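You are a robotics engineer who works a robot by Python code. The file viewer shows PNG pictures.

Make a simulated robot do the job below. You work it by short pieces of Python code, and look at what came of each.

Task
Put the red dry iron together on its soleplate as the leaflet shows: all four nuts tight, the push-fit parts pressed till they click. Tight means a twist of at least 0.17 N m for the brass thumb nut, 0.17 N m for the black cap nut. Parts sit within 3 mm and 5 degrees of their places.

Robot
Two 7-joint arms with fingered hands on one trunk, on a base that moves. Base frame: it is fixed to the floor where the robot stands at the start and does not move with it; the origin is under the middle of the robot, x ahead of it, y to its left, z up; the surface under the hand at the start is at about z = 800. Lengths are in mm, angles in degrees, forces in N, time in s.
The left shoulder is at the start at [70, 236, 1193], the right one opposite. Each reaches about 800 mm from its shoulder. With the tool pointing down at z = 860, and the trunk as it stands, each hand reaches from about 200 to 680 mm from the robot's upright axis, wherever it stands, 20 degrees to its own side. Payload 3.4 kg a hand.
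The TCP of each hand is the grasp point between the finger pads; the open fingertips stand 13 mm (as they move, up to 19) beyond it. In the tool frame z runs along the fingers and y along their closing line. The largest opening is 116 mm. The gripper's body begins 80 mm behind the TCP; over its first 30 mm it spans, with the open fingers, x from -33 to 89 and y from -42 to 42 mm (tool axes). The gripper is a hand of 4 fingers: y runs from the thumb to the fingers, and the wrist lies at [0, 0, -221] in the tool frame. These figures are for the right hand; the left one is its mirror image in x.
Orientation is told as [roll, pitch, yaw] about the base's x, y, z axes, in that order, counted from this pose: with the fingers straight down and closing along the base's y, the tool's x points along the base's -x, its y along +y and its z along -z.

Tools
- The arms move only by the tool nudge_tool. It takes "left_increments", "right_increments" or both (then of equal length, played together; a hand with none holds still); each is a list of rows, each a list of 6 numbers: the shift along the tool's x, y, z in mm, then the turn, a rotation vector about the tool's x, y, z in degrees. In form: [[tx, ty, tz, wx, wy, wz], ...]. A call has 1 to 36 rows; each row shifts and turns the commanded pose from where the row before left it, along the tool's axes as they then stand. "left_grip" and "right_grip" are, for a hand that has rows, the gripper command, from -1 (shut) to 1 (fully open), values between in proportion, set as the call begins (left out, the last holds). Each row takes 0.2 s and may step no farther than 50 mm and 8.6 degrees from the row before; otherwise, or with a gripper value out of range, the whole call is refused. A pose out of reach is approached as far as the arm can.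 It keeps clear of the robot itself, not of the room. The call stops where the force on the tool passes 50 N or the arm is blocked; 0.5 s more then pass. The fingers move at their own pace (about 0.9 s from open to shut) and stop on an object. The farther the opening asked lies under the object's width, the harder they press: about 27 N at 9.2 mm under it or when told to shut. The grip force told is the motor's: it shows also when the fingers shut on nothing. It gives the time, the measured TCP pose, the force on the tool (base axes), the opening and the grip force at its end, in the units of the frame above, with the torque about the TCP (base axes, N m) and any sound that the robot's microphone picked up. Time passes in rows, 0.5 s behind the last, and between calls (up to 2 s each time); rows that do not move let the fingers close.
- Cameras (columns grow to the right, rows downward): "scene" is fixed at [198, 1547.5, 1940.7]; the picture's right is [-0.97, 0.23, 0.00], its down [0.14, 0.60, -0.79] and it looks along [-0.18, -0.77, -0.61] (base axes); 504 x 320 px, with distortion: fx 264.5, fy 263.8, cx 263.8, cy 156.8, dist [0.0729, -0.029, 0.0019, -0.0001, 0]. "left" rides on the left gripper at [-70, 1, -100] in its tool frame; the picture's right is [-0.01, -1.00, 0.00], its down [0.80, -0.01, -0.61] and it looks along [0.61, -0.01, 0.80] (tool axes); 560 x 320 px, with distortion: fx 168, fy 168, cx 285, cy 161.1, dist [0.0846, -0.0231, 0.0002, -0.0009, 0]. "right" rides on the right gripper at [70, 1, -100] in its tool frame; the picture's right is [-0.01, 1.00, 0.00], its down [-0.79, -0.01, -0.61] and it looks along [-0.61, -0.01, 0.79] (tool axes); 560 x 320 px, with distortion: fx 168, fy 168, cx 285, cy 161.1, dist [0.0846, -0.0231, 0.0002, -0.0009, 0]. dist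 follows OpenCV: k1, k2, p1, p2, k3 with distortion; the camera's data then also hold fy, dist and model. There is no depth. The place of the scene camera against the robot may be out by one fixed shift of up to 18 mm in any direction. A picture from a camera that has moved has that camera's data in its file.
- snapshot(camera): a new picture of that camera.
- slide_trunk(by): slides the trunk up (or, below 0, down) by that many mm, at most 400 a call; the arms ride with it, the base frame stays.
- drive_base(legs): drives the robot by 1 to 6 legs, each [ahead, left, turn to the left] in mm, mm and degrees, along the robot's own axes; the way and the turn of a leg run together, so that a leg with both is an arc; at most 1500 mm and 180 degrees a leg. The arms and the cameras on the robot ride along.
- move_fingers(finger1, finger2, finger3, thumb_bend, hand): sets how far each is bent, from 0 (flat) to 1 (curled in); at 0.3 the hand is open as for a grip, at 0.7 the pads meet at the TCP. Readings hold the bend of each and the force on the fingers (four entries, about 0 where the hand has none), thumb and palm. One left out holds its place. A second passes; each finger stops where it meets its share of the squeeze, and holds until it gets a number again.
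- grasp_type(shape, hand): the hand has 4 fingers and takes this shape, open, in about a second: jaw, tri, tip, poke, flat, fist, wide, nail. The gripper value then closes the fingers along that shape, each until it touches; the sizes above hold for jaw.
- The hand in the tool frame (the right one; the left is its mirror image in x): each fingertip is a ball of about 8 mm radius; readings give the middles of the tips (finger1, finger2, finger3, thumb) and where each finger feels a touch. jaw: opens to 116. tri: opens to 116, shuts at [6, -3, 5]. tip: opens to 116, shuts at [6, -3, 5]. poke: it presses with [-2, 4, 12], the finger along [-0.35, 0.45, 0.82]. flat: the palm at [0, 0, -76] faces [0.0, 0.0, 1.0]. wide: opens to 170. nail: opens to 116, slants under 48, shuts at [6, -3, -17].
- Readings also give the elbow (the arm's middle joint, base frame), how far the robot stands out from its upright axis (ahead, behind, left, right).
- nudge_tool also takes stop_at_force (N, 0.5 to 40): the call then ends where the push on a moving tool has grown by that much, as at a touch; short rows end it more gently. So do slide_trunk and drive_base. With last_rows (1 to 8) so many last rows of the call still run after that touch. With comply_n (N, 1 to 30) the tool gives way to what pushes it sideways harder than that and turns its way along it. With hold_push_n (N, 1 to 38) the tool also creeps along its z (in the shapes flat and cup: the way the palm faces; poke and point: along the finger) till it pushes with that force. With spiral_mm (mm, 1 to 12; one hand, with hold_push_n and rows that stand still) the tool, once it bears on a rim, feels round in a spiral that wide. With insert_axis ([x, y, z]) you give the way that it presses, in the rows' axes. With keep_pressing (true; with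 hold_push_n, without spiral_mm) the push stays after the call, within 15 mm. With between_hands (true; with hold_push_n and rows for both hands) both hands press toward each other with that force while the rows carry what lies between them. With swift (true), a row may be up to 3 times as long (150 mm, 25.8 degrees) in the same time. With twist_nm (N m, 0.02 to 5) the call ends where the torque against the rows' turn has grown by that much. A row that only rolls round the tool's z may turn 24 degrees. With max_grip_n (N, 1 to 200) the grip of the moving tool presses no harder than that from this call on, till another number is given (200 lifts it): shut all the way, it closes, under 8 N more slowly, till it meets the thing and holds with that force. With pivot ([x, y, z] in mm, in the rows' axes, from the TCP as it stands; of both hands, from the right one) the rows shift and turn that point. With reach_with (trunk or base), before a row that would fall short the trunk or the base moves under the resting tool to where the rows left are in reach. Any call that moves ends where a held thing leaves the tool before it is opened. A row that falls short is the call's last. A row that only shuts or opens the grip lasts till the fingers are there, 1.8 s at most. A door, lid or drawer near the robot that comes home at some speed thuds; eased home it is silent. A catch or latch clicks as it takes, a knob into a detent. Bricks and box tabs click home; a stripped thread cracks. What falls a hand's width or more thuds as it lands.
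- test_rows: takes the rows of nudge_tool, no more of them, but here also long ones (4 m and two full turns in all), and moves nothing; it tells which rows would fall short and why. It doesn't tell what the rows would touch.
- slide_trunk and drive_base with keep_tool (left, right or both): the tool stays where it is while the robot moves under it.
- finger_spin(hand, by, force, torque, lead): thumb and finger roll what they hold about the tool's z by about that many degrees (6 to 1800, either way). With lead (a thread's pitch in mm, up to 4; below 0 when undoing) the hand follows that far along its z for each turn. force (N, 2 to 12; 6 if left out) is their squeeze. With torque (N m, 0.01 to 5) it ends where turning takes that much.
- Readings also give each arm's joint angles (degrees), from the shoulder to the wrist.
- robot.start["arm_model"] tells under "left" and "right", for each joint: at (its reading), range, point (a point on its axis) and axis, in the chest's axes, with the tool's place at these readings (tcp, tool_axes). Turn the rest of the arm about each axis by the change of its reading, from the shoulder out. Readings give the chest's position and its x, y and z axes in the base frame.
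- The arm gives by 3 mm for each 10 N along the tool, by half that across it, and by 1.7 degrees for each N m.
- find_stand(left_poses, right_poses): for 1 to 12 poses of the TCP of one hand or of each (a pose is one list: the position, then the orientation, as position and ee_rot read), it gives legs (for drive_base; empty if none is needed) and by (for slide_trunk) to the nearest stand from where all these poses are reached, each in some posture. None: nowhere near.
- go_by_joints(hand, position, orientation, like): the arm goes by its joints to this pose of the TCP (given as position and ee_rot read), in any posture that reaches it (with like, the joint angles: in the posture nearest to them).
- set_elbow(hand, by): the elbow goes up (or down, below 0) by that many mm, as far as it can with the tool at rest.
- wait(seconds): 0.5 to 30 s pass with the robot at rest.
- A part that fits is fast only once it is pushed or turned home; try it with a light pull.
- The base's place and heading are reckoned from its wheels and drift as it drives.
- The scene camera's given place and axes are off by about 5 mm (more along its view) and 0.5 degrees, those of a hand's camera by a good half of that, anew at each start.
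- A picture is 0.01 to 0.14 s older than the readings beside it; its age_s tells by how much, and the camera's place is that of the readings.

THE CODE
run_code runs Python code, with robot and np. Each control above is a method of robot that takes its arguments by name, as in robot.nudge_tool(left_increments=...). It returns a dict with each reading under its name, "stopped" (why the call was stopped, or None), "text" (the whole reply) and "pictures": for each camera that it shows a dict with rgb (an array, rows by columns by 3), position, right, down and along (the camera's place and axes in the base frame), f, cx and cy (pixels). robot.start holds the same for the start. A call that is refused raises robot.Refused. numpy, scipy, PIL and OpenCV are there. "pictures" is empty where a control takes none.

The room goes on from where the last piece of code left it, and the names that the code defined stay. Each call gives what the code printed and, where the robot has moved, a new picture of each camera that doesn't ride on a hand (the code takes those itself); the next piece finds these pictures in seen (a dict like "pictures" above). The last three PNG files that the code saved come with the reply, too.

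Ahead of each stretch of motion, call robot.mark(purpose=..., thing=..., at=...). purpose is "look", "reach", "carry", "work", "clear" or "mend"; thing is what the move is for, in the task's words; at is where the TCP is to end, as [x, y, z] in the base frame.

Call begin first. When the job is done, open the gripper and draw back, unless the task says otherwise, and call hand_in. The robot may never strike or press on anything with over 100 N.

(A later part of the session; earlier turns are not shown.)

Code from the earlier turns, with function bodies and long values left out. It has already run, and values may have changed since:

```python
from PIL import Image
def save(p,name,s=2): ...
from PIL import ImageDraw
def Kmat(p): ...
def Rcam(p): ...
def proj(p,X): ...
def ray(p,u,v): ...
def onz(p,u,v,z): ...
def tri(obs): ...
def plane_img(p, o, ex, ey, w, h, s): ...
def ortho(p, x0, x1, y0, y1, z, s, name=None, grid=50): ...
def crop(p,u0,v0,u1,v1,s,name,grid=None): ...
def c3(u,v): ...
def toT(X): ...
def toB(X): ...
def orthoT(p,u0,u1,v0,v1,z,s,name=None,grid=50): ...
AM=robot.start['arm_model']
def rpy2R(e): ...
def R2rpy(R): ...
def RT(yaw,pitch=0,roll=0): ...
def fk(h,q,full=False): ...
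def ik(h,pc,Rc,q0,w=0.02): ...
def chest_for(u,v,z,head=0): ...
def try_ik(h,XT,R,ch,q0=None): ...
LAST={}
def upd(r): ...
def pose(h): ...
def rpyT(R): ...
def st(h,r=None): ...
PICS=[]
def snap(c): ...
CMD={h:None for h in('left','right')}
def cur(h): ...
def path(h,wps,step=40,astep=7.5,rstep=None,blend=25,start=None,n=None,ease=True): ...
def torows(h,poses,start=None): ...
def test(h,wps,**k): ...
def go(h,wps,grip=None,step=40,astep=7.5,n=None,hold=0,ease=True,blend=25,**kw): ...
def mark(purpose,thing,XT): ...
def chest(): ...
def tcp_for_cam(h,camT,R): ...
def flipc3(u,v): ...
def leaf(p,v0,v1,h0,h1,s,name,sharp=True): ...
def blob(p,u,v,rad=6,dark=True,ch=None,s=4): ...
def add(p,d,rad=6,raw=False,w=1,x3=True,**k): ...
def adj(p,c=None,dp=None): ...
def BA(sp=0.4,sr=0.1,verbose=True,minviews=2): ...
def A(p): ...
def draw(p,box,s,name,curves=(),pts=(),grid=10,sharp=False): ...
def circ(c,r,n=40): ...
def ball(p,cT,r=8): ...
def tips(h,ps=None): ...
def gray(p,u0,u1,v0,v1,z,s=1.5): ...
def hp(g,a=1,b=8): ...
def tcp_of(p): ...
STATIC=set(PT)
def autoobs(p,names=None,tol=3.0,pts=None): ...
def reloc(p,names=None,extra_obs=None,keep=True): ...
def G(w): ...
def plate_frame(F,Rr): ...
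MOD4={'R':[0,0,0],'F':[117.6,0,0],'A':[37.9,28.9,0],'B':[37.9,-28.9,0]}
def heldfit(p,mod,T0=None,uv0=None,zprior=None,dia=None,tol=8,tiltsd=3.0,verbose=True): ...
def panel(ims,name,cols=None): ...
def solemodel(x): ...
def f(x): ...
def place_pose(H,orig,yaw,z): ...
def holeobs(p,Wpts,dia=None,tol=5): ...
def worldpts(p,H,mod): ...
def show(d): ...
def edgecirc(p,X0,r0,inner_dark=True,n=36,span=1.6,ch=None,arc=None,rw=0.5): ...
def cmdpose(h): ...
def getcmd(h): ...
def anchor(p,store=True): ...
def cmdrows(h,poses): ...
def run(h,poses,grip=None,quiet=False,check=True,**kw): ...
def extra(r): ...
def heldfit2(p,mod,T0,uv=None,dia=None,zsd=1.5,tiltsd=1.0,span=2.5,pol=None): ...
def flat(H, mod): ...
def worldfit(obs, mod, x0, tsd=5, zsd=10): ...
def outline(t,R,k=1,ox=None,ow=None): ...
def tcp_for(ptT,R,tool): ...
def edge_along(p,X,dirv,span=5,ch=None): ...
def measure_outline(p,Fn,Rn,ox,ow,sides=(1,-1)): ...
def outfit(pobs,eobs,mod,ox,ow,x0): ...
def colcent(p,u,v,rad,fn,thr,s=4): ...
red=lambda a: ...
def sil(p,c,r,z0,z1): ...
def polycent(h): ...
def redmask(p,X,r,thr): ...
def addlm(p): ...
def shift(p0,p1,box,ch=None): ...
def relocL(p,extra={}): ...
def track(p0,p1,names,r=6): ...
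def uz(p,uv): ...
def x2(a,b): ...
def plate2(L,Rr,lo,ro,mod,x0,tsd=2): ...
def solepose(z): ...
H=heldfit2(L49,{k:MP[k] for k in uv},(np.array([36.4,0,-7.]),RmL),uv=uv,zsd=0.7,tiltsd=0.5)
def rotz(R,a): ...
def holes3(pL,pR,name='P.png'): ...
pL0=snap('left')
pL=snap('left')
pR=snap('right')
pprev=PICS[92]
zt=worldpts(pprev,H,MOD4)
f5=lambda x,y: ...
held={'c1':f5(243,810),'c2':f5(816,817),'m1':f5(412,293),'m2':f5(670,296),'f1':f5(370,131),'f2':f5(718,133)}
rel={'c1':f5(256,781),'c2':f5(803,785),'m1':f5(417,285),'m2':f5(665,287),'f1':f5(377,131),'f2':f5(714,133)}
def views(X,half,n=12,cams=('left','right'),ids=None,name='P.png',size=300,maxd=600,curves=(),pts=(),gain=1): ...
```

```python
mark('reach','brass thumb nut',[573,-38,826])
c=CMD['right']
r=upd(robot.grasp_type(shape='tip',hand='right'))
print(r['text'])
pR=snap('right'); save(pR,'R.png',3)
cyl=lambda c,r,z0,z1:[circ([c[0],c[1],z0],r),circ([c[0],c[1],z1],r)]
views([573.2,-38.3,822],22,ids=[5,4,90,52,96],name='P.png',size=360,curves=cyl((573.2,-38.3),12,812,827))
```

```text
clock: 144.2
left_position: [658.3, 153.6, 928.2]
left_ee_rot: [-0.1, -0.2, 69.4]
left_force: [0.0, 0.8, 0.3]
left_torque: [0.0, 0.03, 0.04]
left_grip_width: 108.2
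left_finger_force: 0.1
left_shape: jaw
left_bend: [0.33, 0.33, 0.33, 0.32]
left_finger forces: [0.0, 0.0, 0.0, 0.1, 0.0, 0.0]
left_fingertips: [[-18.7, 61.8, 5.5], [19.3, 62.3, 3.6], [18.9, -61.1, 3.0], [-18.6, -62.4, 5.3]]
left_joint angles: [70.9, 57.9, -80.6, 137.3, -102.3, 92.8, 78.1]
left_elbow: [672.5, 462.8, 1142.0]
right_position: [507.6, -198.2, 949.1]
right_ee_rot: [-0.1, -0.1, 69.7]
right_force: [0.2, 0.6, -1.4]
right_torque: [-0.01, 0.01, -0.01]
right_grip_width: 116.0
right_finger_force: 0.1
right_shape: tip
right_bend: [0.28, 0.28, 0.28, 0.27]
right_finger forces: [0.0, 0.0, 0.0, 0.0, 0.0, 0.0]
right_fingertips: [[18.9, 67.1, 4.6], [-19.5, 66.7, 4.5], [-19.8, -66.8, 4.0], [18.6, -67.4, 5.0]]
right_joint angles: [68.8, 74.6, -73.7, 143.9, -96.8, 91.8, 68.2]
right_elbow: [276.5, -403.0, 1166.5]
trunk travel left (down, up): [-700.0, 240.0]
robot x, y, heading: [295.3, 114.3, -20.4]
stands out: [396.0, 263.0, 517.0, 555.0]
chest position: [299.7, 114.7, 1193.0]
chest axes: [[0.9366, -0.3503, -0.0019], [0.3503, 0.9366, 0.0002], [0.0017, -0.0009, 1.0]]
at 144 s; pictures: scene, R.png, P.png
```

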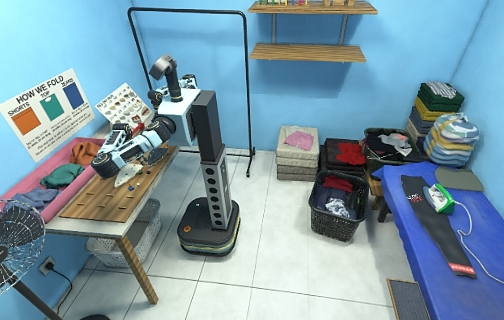

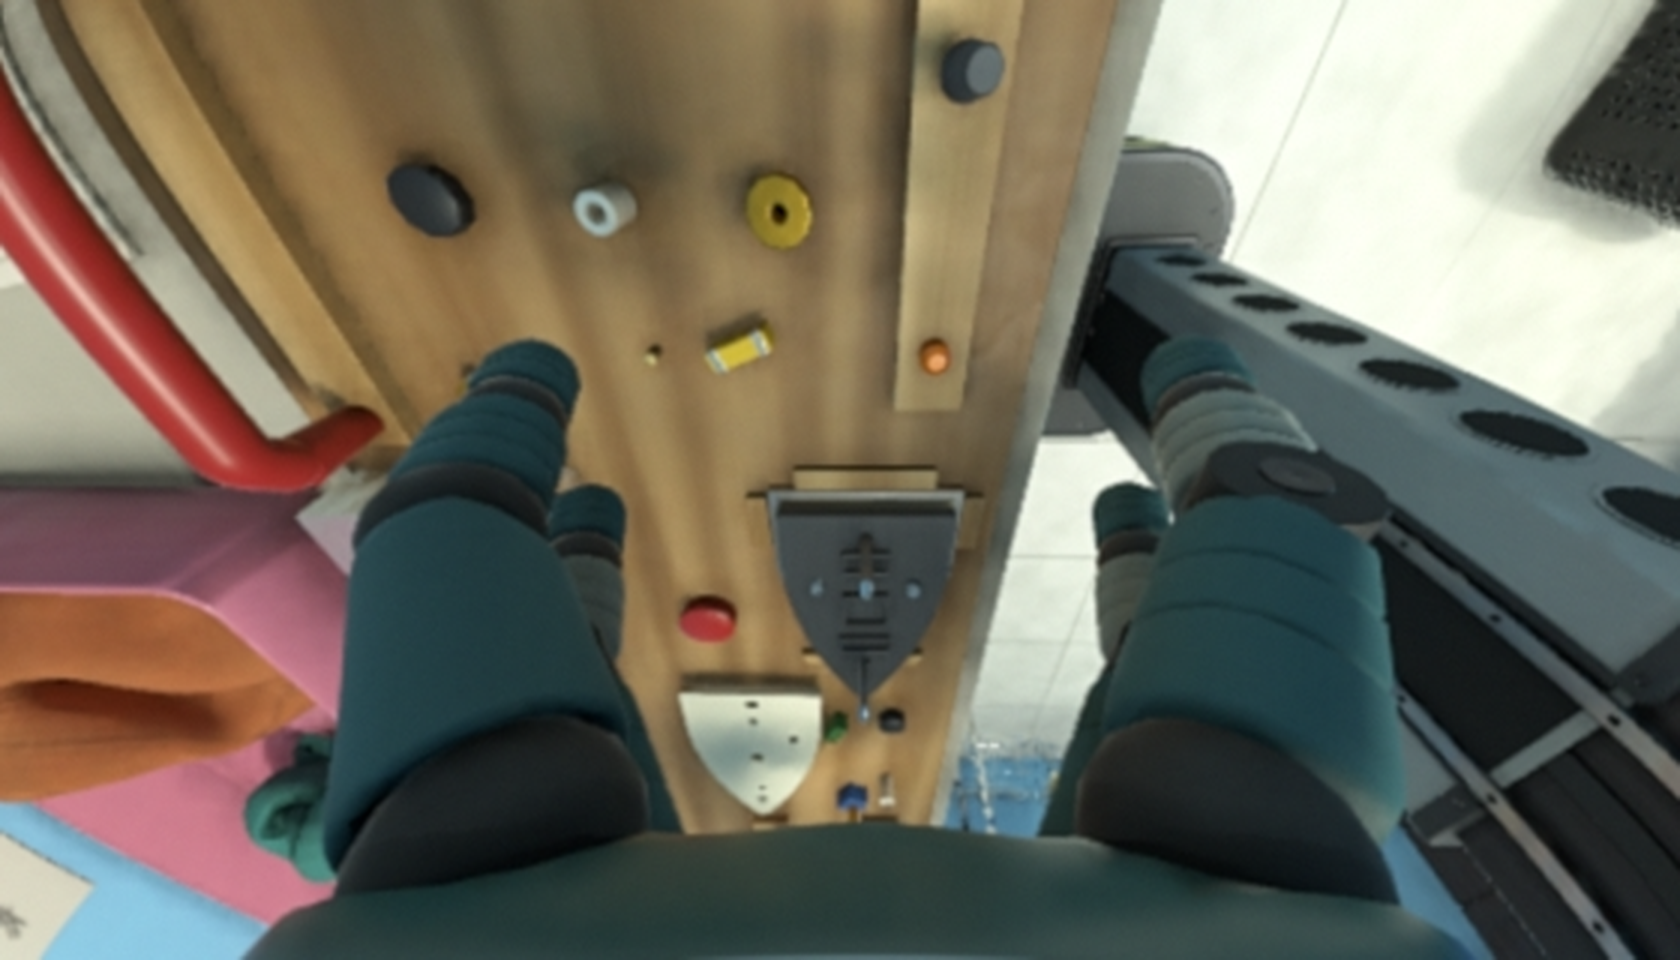

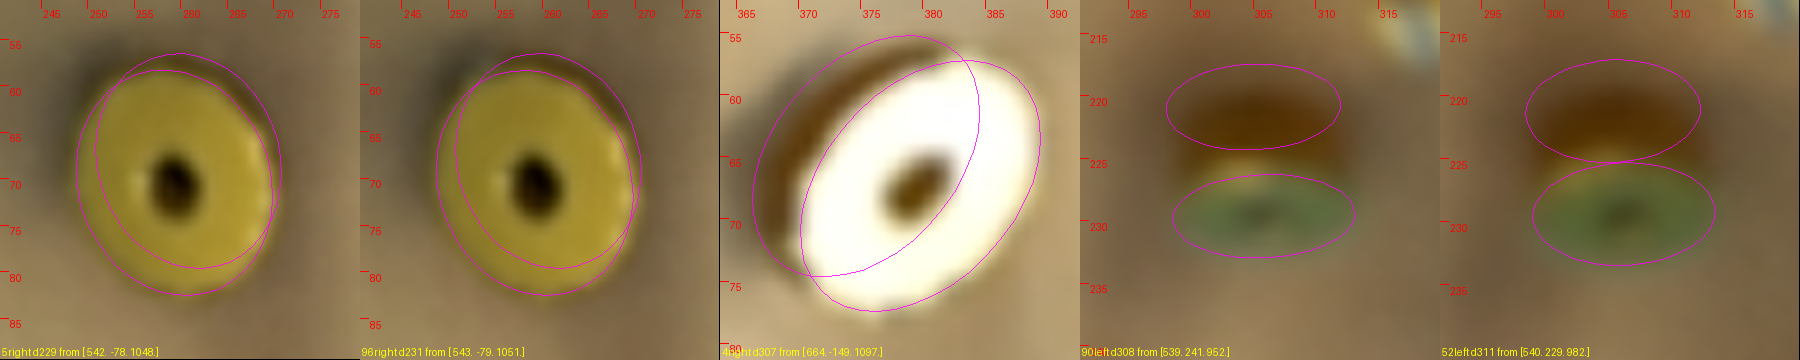

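```python
relocL(pR); anchor(pR)
print(LAST.get("right joints allow a turn about the tool's z of"), AM['right']['range'] if 'range' in AM['right'] else AM['right'].keys())
R=RT(90); X=tcp_for([573.2,-38.3,875],R,[6,-3,5]); print(X)
go('right',[(X,R)],grip=G(44),step=25,hold=1,max_grip_n=12)
print(LAST['right_fingertips'],LAST['right_bend']); print(tips('right'))
pR=snap('right'); save(pR,'R.png',3)
```

```text
reloc 97 [ 0.7  0.2 -0.3] [-0.04, -0.02, 0.01] {'spR': 0.0, 'nut2': 0.2, 'dial': 0.2}
anchor right [543.3  -8.9 950. ] [-0.13, -0.04, 90.07] | vs plan [-1.7  1.1  0. ] | vs reading [-1.6 -0.   0.9] | cmd-act [ 0.9 -0.7 -1. ] [0.03, -0.04, 0.04]
[100.0, -240.0] [[-66.0, 170.0], [-23.0, 147.0], [-147.0, 147.0], [2.0, 144.0], [-164.0, 164.0], [-115.0, 115.0], [-172.0, 172.0]]
[570.2 -32.3 880. ]
right t 145.8 T [570.1 -32.1 878.6] rpyT [-0.1 -0.1 90.1] F [-0.1  0.3  0.2] Tq [0.02, 0.04, -0.03] w 42.6 ff 0.0 [0.0, 0.1, 0.0, 0.0, 0.0, 0.0] q [61.0, 75.0, -79.0, 135.0, -108.0, 83.0, 60.0] stopped None
[[18.7, 29.8, 4.0], [-18.2, 28.8, 3.9], [-19.1, -29.7, 3.5], [19.0, -28.1, 4.4]] [0.55, 0.55, 0.55, 0.55]
[[540.4 -50.8 874.5]
 [541.3 -13.9 874.7]
 [599.8 -12.9 875.2]
 [598.3 -51.  874.2]]
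at 146 s; pictures: scene, R.png
```

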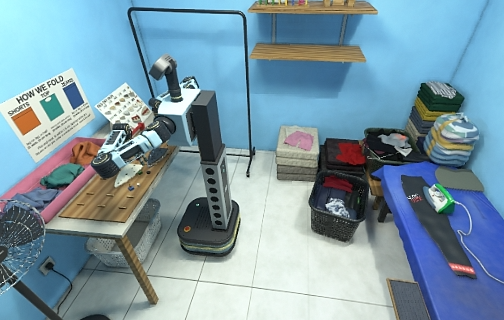

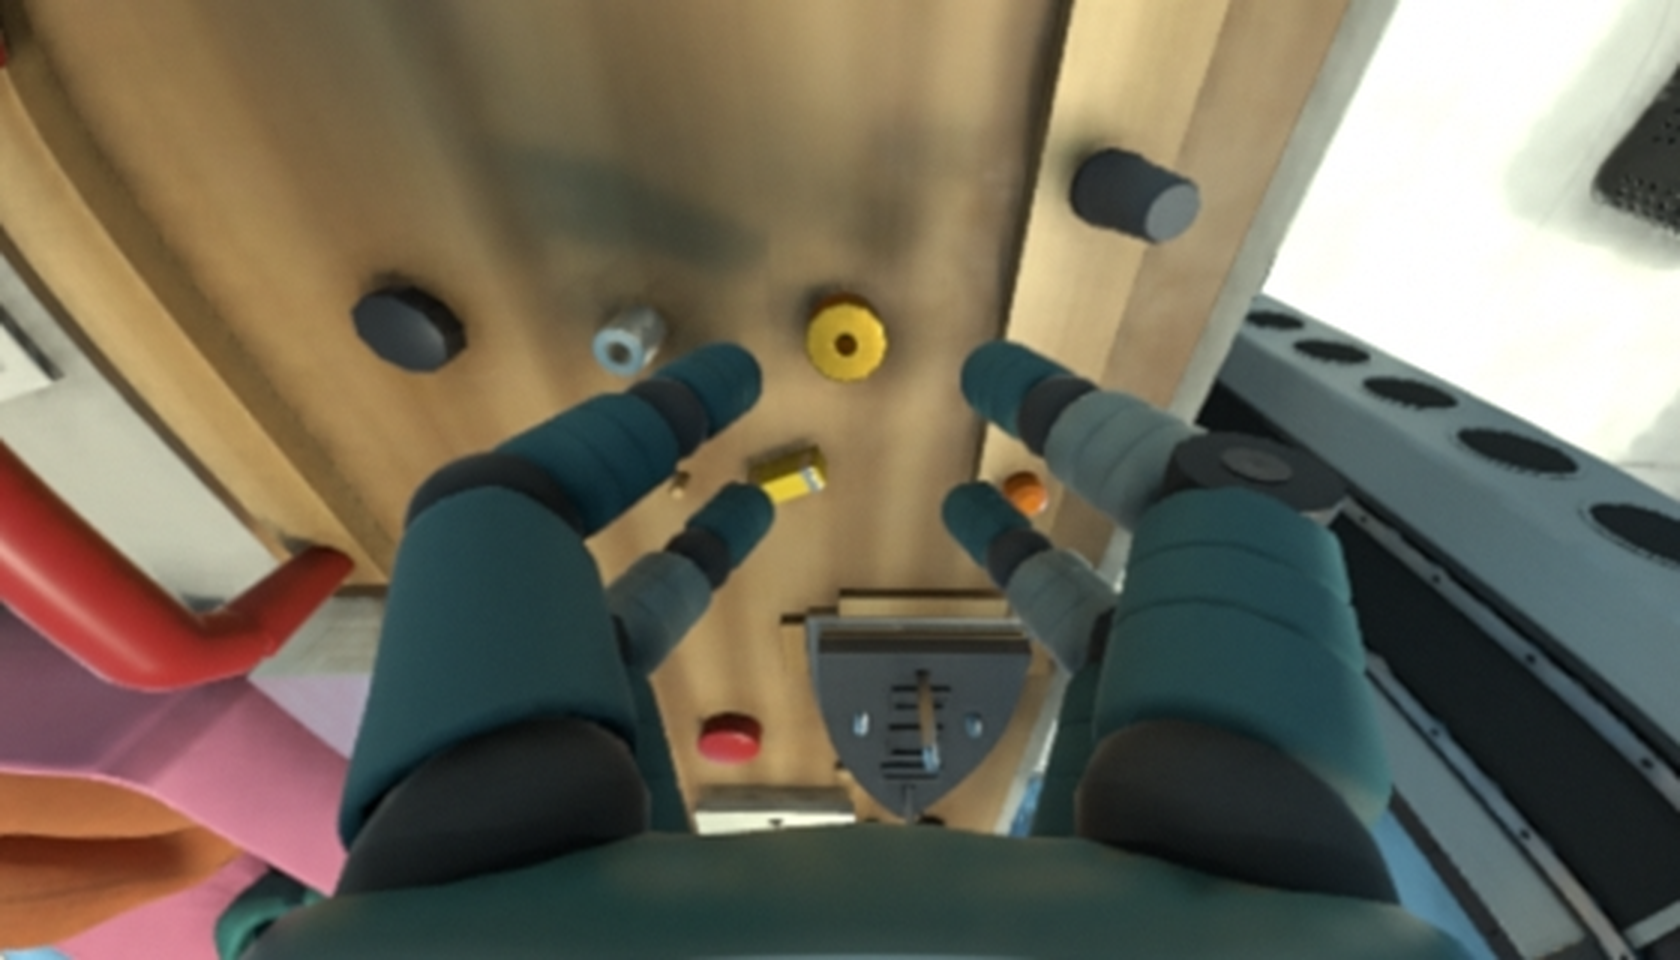

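```python
relocL(pR); anchor(pR)
c,rr=edgecirc(pR,[573.2,-38.3,826.7],3.0,inner_dark=True,span=1.5); print(c,rr)
print([k for k in robot.start])
R=RT(90); X=tcp_for([573.2,-38.3,842],R,[19,0.5,4]); print(X)
go('right',[(X,R)],grip=G(32),step=14,hold=1)
print(LAST['right_fingertips'],LAST['right_bend']); print(tips('right'))
pR=snap('right'); save(pR,'R.png',3)
```

```text
reloc 98 [ 0.3  0.2 -0.1] [-0.0, -0.01, -0.1] {'spR': 0.1, 'nut2': 0.1, 'dial': 0.3}
anchor right [570.  -31.9 879.3] [-0.04, -0.03, 90.11] | vs plan [-0.2  0.4 -0.7] | vs reading [-0.2  0.2  0.7] | cmd-act [ 1.3 -0.5  0.2] [-0.0, 0.02, -0.07]
[573.1 -38.3 826.7] 3.45
['stopped', 'text', 'clock', 'left_position', 'left_ee_rot', 'left_force', 'left_torque', 'left_grip_width', 'left_finger_force', 'left_shape', 'left_bend', 'left_finger forces', 'left_fingertips', 'left_joint angles', 'left_elbow', 'right_position', 'right_ee_rot', 'right_force', 'right_torque', 'right_grip_width', 'right_finger_force', 'right_shape', 'right_bend', 'right_finger forces', 'right_fingertips', 'right_joint angles', 'right_elbow', 'trunk travel left (down, up)', 'robot x, y, heading', 'stands out', 'chest position', 'chest axes', 'pictures', 'arm_model']
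[573.7 -19.3 846. ]
right t 147.2 T [575.4 -21.3 846.9] rpyT [-0.1 -0.1 90.1] F [ 0.1  0.  -0.6] Tq [-0.02, 0.02, -0.03] w 30.5 ff 0.0 [0.0, 0.1, 0.0, 0.0, 0.0, 0.0] q [57.0, 70.0, -82.0, 131.0, -114.0, 80.0, 62.0] stopped None
[[19.5, 24.4, 5.2], [-19.7, 24.2, 5.2], [-19.1, -24.1, 5.3], [19.5, -24.2, 5.1]] [0.59, 0.59, 0.59, 0.59]
[[551.  -40.8 841.6]
 [551.2  -1.6 841.7]
 [599.5  -2.1 841.7]
 [599.6 -40.7 841.8]]
at 147 s; pictures: scene, R.png
```

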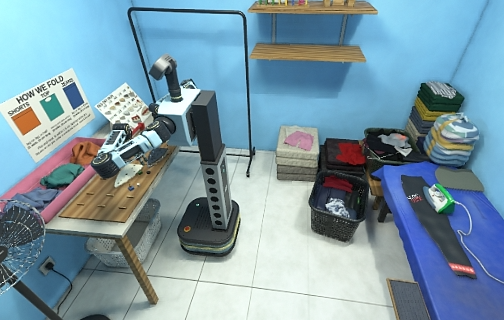

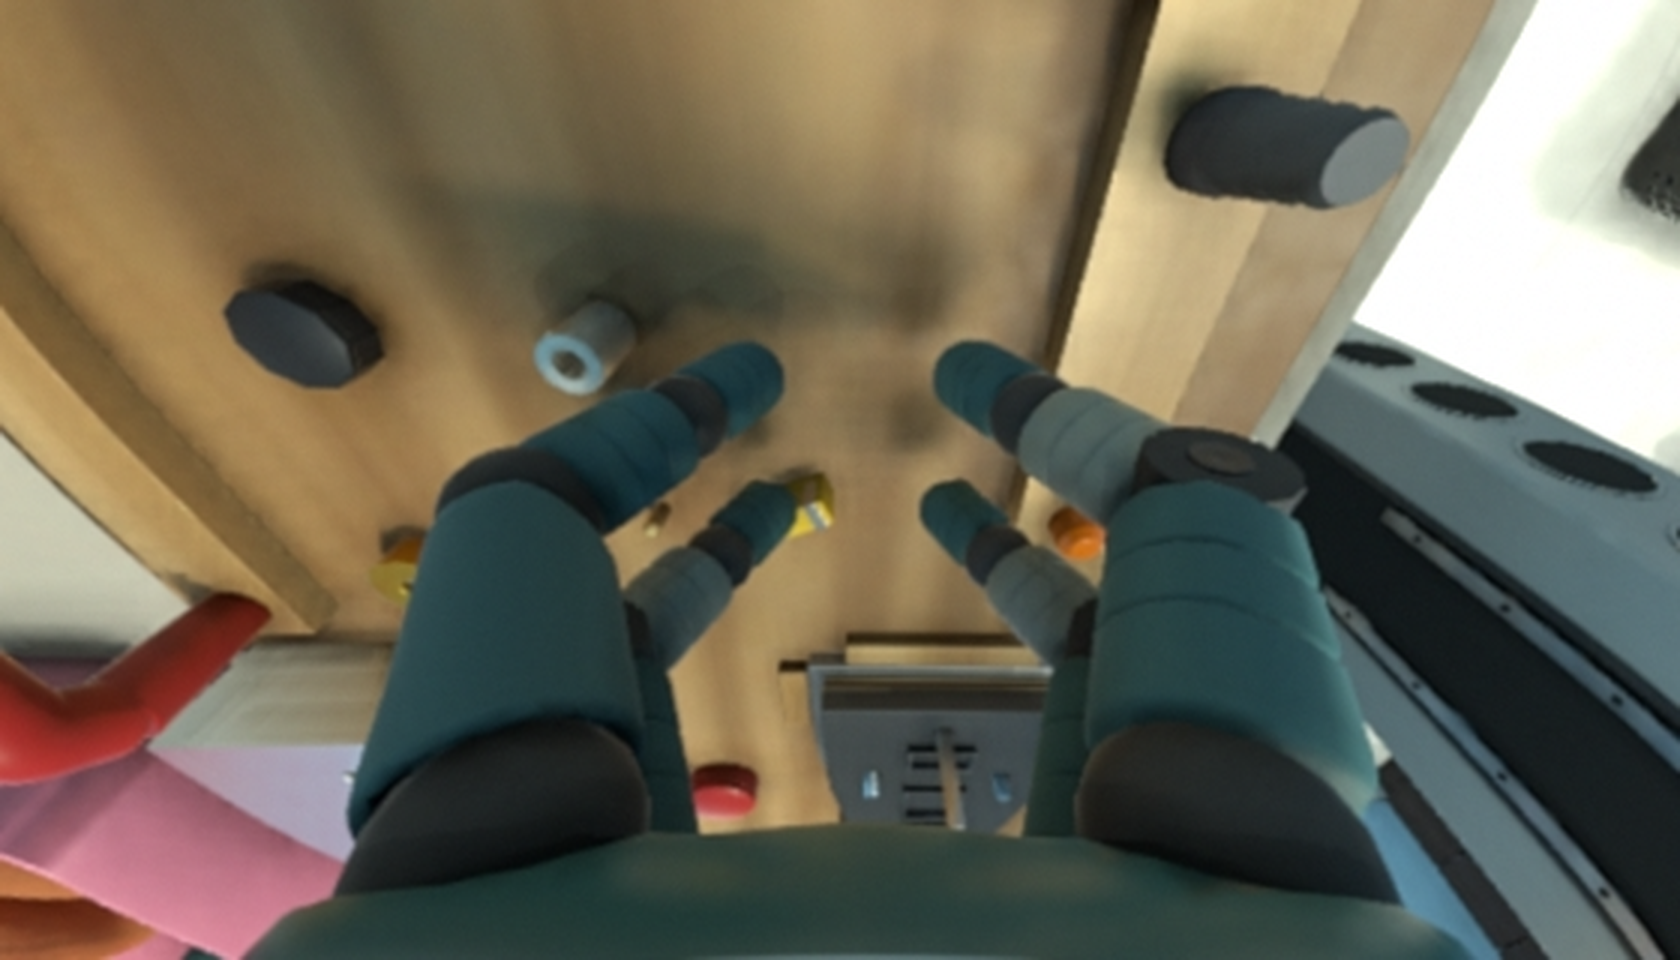

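```python
pR2=snap('right'); pL=snap('left'); pS=snap('scene')
print(proj(A(pR2),toB([573.2,-38.3,826.7]))*3, pR2.get('age_s'), pR.get('age_s'))
save(pR2,'R.png',3); crop(pL,240,200,380,270,10,'L.png',10); crop(pS,130,130,200,190,16,'S.png',10)
print(r['text'][-300:] if False else '')
```

```text
[857.  351.6] 0.025 0.025
at 147 s; pictures: R.png, L.png, S.png
```

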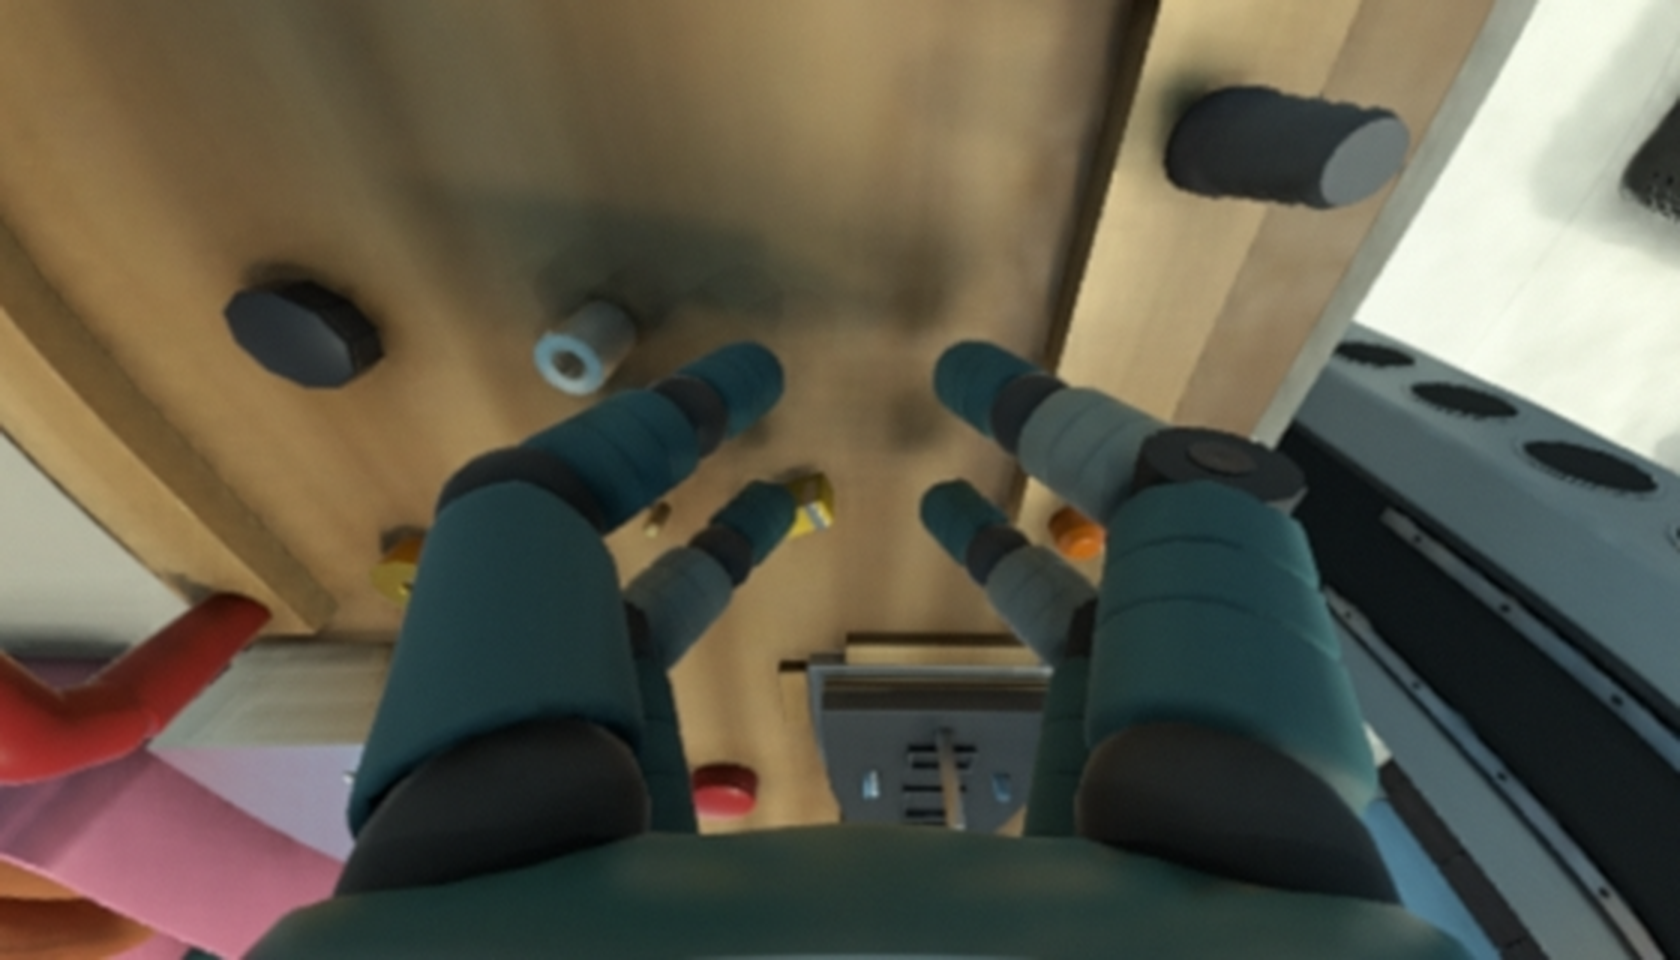

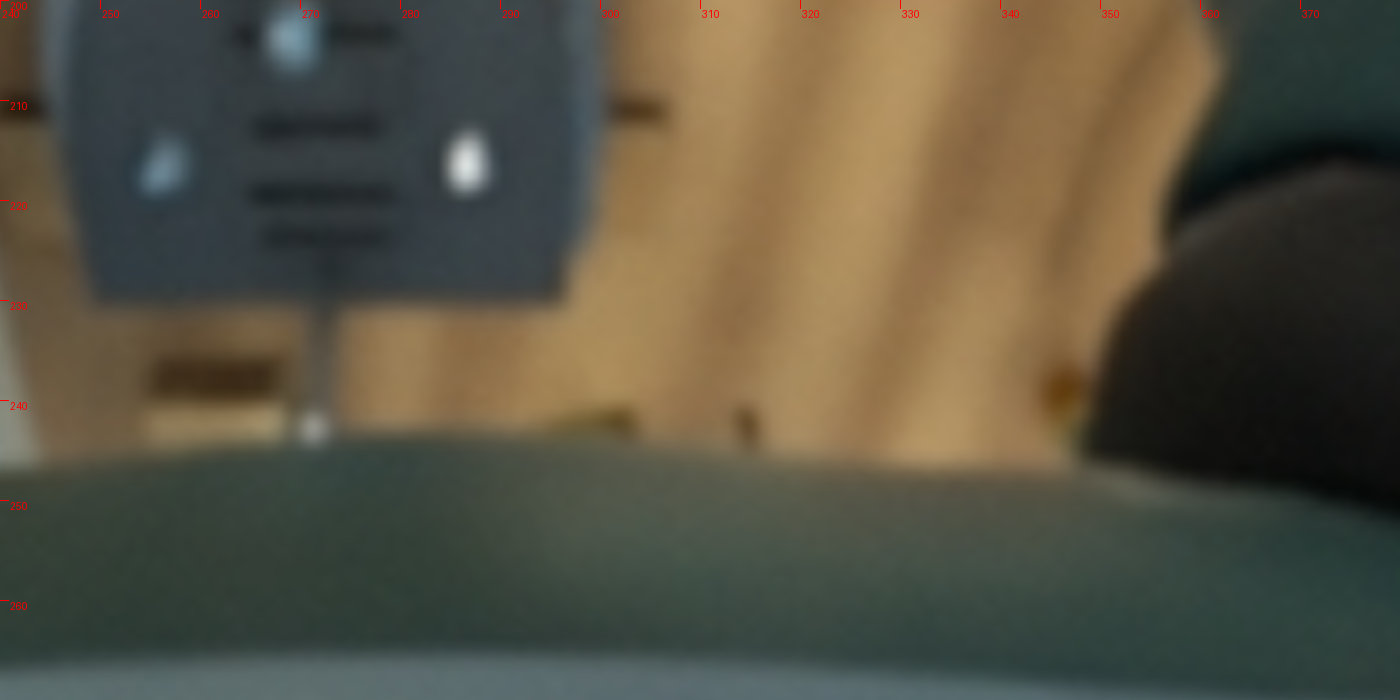

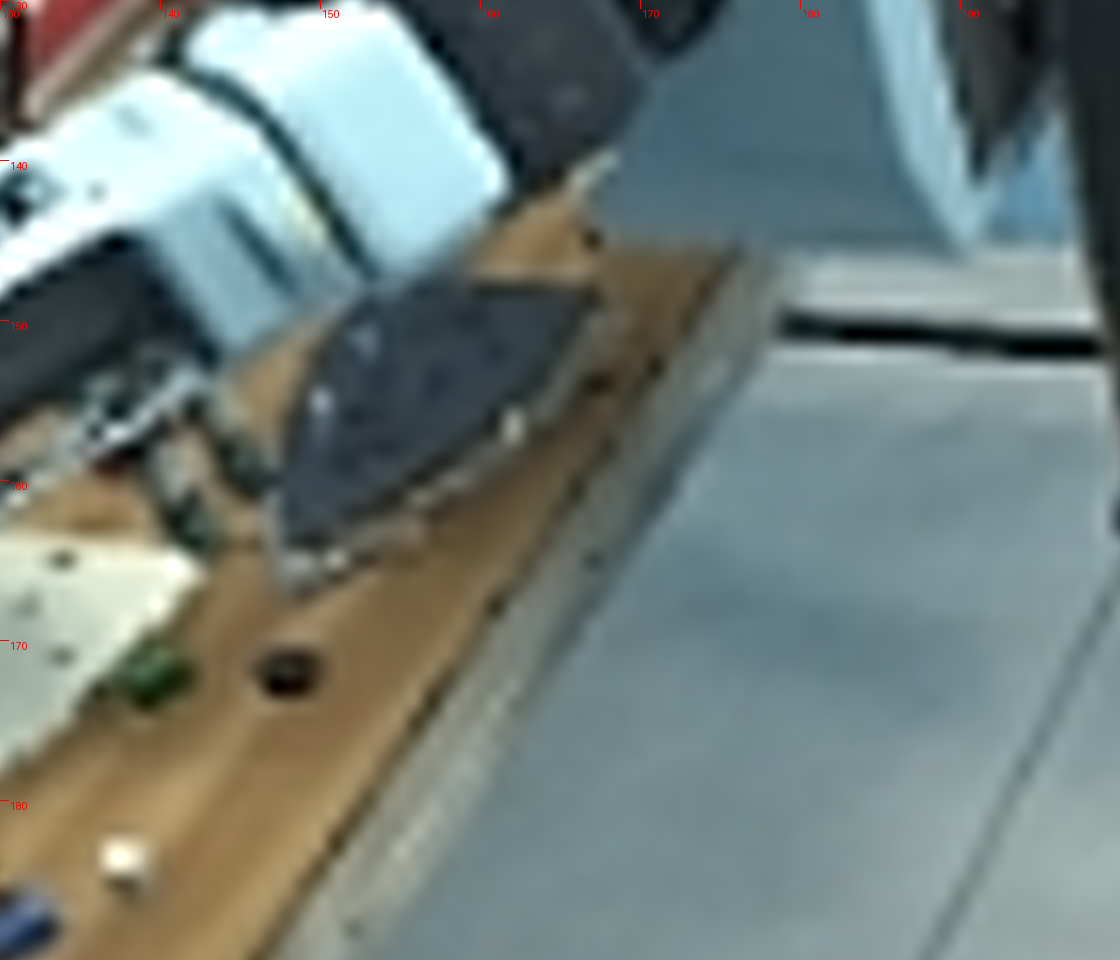

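```python
for k,v in LAST.items():
    if k.startswith('right') or not k.startswith('left'): print(k,':',v)
print(robot.snapshot(camera='right')['text'])
save(pS,'S.png',3); save(pL,'L.png',3)
a=orthoT(A(PICS[98]),440,780,-160,140,820,2.5,None); b=orthoT(A(pR2),440,780,-160,140,820,2.5,None); panel([a,b],'P.png')
```

```text
stopped : None
clock : 147.2
right_position : [531.9, -220.5, 846.9]
right_ee_rot : [-0.1, -0.1, 69.7]
right_force : [0.1, 0.0, -0.6]
right_torque : [-0.01, 0.03, -0.03]
right_grip_width : 30.5
right_finger_force : 0.0
right_shape : tip
right_bend : [0.59, 0.59, 0.59, 0.59]
right_finger forces : [0.0, 0.1, 0.0, 0.0, 0.0, 0.0]
right_fingertips : [[19.5, 24.4, 5.2], [-19.7, 24.2, 5.2], [-19.1, -24.1, 5.3], [19.5, -24.2, 5.1]]
right_joint angles : [57.3, 70.1, -81.9, 131.2, -113.6, 80.2, 62.1]
right_elbow : [290.7, -397.3, 1129.2]
trunk travel left (down, up) : [-700.0, 240.0]
robot x, y, heading : [295.3, 114.3, -20.4]
stands out : [397.0, 263.0, 517.0, 548.0]
chest position : [299.8, 114.6, 1193.0]
chest axes : [[0.9366, -0.3504, -0.002], [0.3504, 0.9366, 0.0002], [0.0018, -0.0009, 1.0]]
arm_model : {'left': {'at': [89.46, 51.17, -63.86, 100.99, -85.2, 115.22, -39.18], 'range': [[-66.0, 170.0], [-23.0, 147.0], [-147.0, 147.0], [2.0, 144.0], [-164.0, 164.0], [-115.0, 115.0], [-172.0, 172.0]], 'point': [[66.5, 168.6, 0.4], [66.5, 235.5, 0.4], [117.9, 299.4, 0.1], [258.1, 432.4, 11.9], [334.9, 383.1, 55.8], [452.5, 238.4, 144.2], [452.7, 238.4, 89.2]], 'axis': [[0.0, -1.0, -0.0005], [0.0065, -0.0005, 1.0], [-0.627, -0.779, 0.0037], [0.3373, -0.2758, -0.9001], [-0.5697, 0.7013, -0.4284], [0.775, 0.632, 0.0038], [-0.0047, -0.0004, 1.0]], 'slides': [False, False, False, False, False, False, False], 'tcp': [453.5, 238.4, -77.2], 'tool_axes': [[-1.0, -0.0002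, -0.0047], [-0.0002, 1.0, 0.0004], [0.0047, 0.0004, -1.0]]}, 'right': {'at': [73.25, 28.69, -59.05, 104.6, -99.68, 115.14, 159.71], 'range': [[-66.0, 170.0], [-23.0, 147.0], [-147.0, 147.0], [2.0, 144.0], [-164.0, 164.0], [-115.0, 115.0], [-172.0, 172.0]], 'point': [[66.5, -169.8, 0.2], [66.5, -236.7, 0.2], [135.4, -276.1, -20.4], [311.9, -346.4, -57.6], [369.5, -271.8, -20.4], [433.8, -96.7, 67.7], [434.1, -96.6, 12.7]], 'axis': [[0.0, -1.0, -0.0005], [-0.2853, 0.0005, -0.9584], [0.8408, -0.4799, -0.2505], [0.0081, -0.4516, 0.8922], [0.3118, 0.8489, 0.4268], [-0.9379, 0.3468, -0.0045], [0.0049, 0.0005, -1.0]], 'slides': [False, False, False, False, False, False, False], 'tcp': [434.9, -96.5, -153.7], 'tool_axes': [[-1.0, 0.0, -0.0049], [0.0, 1.0, 0.0005], [0.0049, 0.0005, -1.0]]}}
right joints allow a turn about the tool's z of : [110.0, -230.0]
right_mean force : [-0.26, 0.08, -0.32]
stopped in row 4 (left hand) : the force on the tool changed by as much as was asked; the commanded pose now lies on the row's line, as far along as the tool got
stopped in row 9 (left hand) : the force on the tool changed by as much as was asked; the commanded pose now lies on the row's line, as far along as the tool got
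stopped in row 6 (left hand) : it sank and bears again, or is held from two sides; the commanded pose is now the measured one
stopped in row 5 (left hand) : the force on the tool changed by as much as was asked; the commanded pose now lies on the row's line, as far along as the tool got
stopped in row 11 (left hand) : the force on the tool changed by as much as was asked; the commanded pose now lies on the row's line, as far along as the tool got
stopped in row 3 (left hand) : the force on the tool changed by as much as was asked; the commanded pose now lies on the row's line, as far along as the tool got
the left tool went since the first touch : [0.1, 0.9, -13.7]
taken
at 147 s; pictures: S.png, L.png, P.png
```

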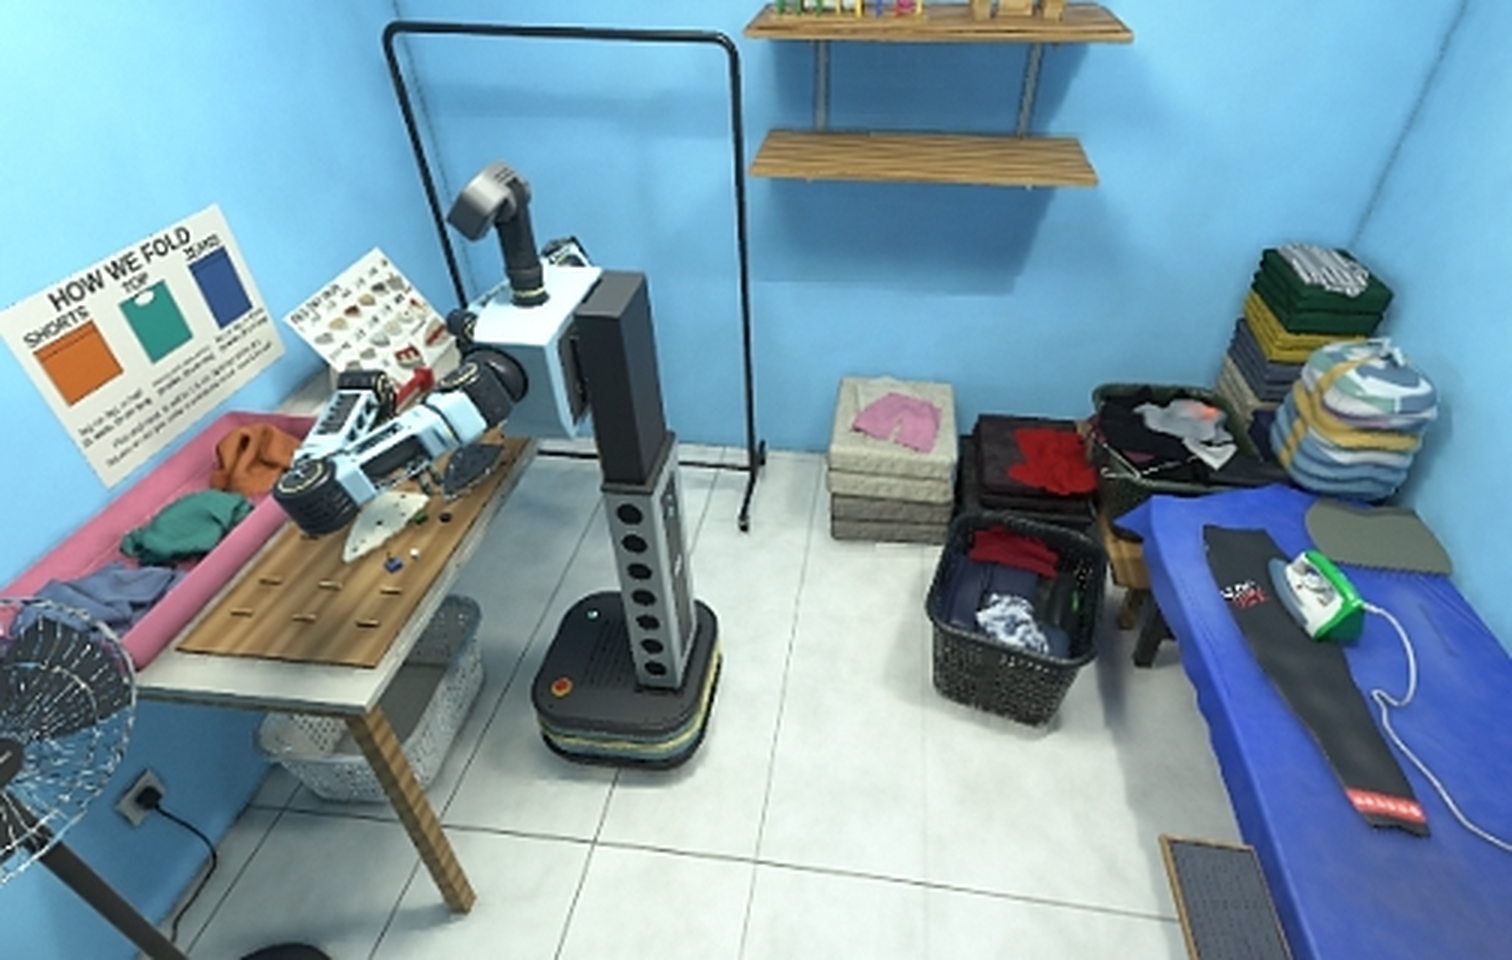

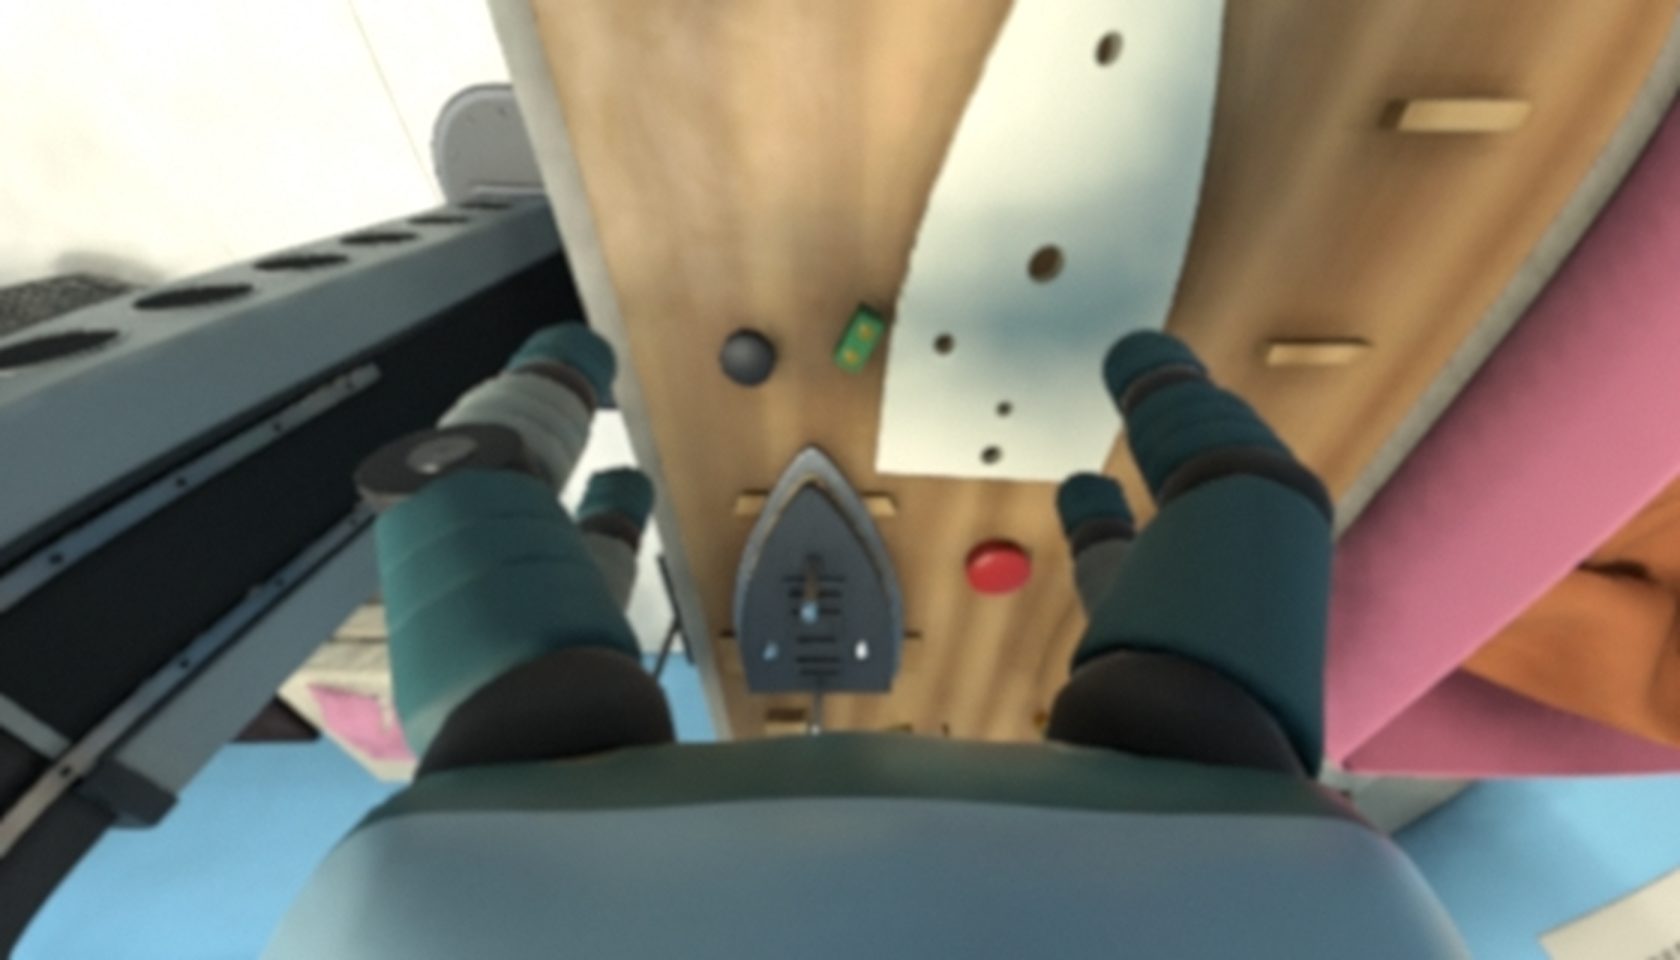

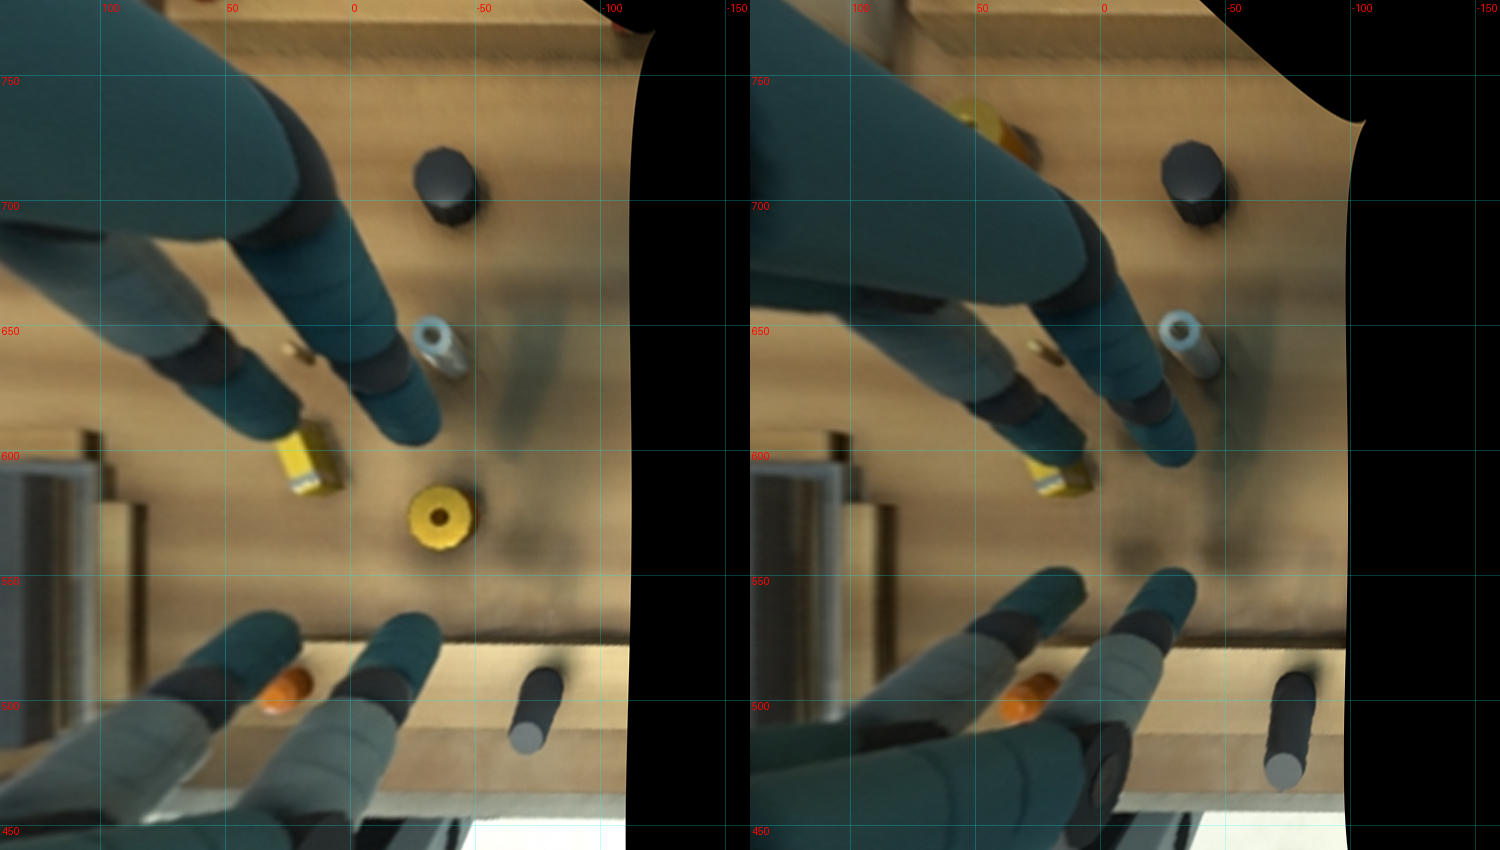

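```python
STATIC.discard('nut2')
pS_a=pS
mark('look','brass thumb nut',[565,-50,935])
t,R=cur('right'); X=toT(t)
go('right',[(X+[0,0,35],RT(80)),([565,-50,935],RT(20))],step=40,astep=8.3)
pR=snap('right'); save(pR,'R.png',3); pS=snap('scene'); crop(pS,100,90,220,200,9,'S.png',10)
```

```text
right t 149.8 T [567.7 -48.7 937.1] rpyT [ 0.1 -0.2 19.9] F [-0.8  0.5  0.1] Tq [0.07, 0.02, 0.01] w 30.8 ff 0.0 [0.0, 0.0, 0.1, 0.0, 0.0, 0.0] q [62.0, 81.0, -69.0, 139.0, -98.0, 89.0, 127.0] stopped None
at 150 s; pictures: scene, R.png, S.png
```

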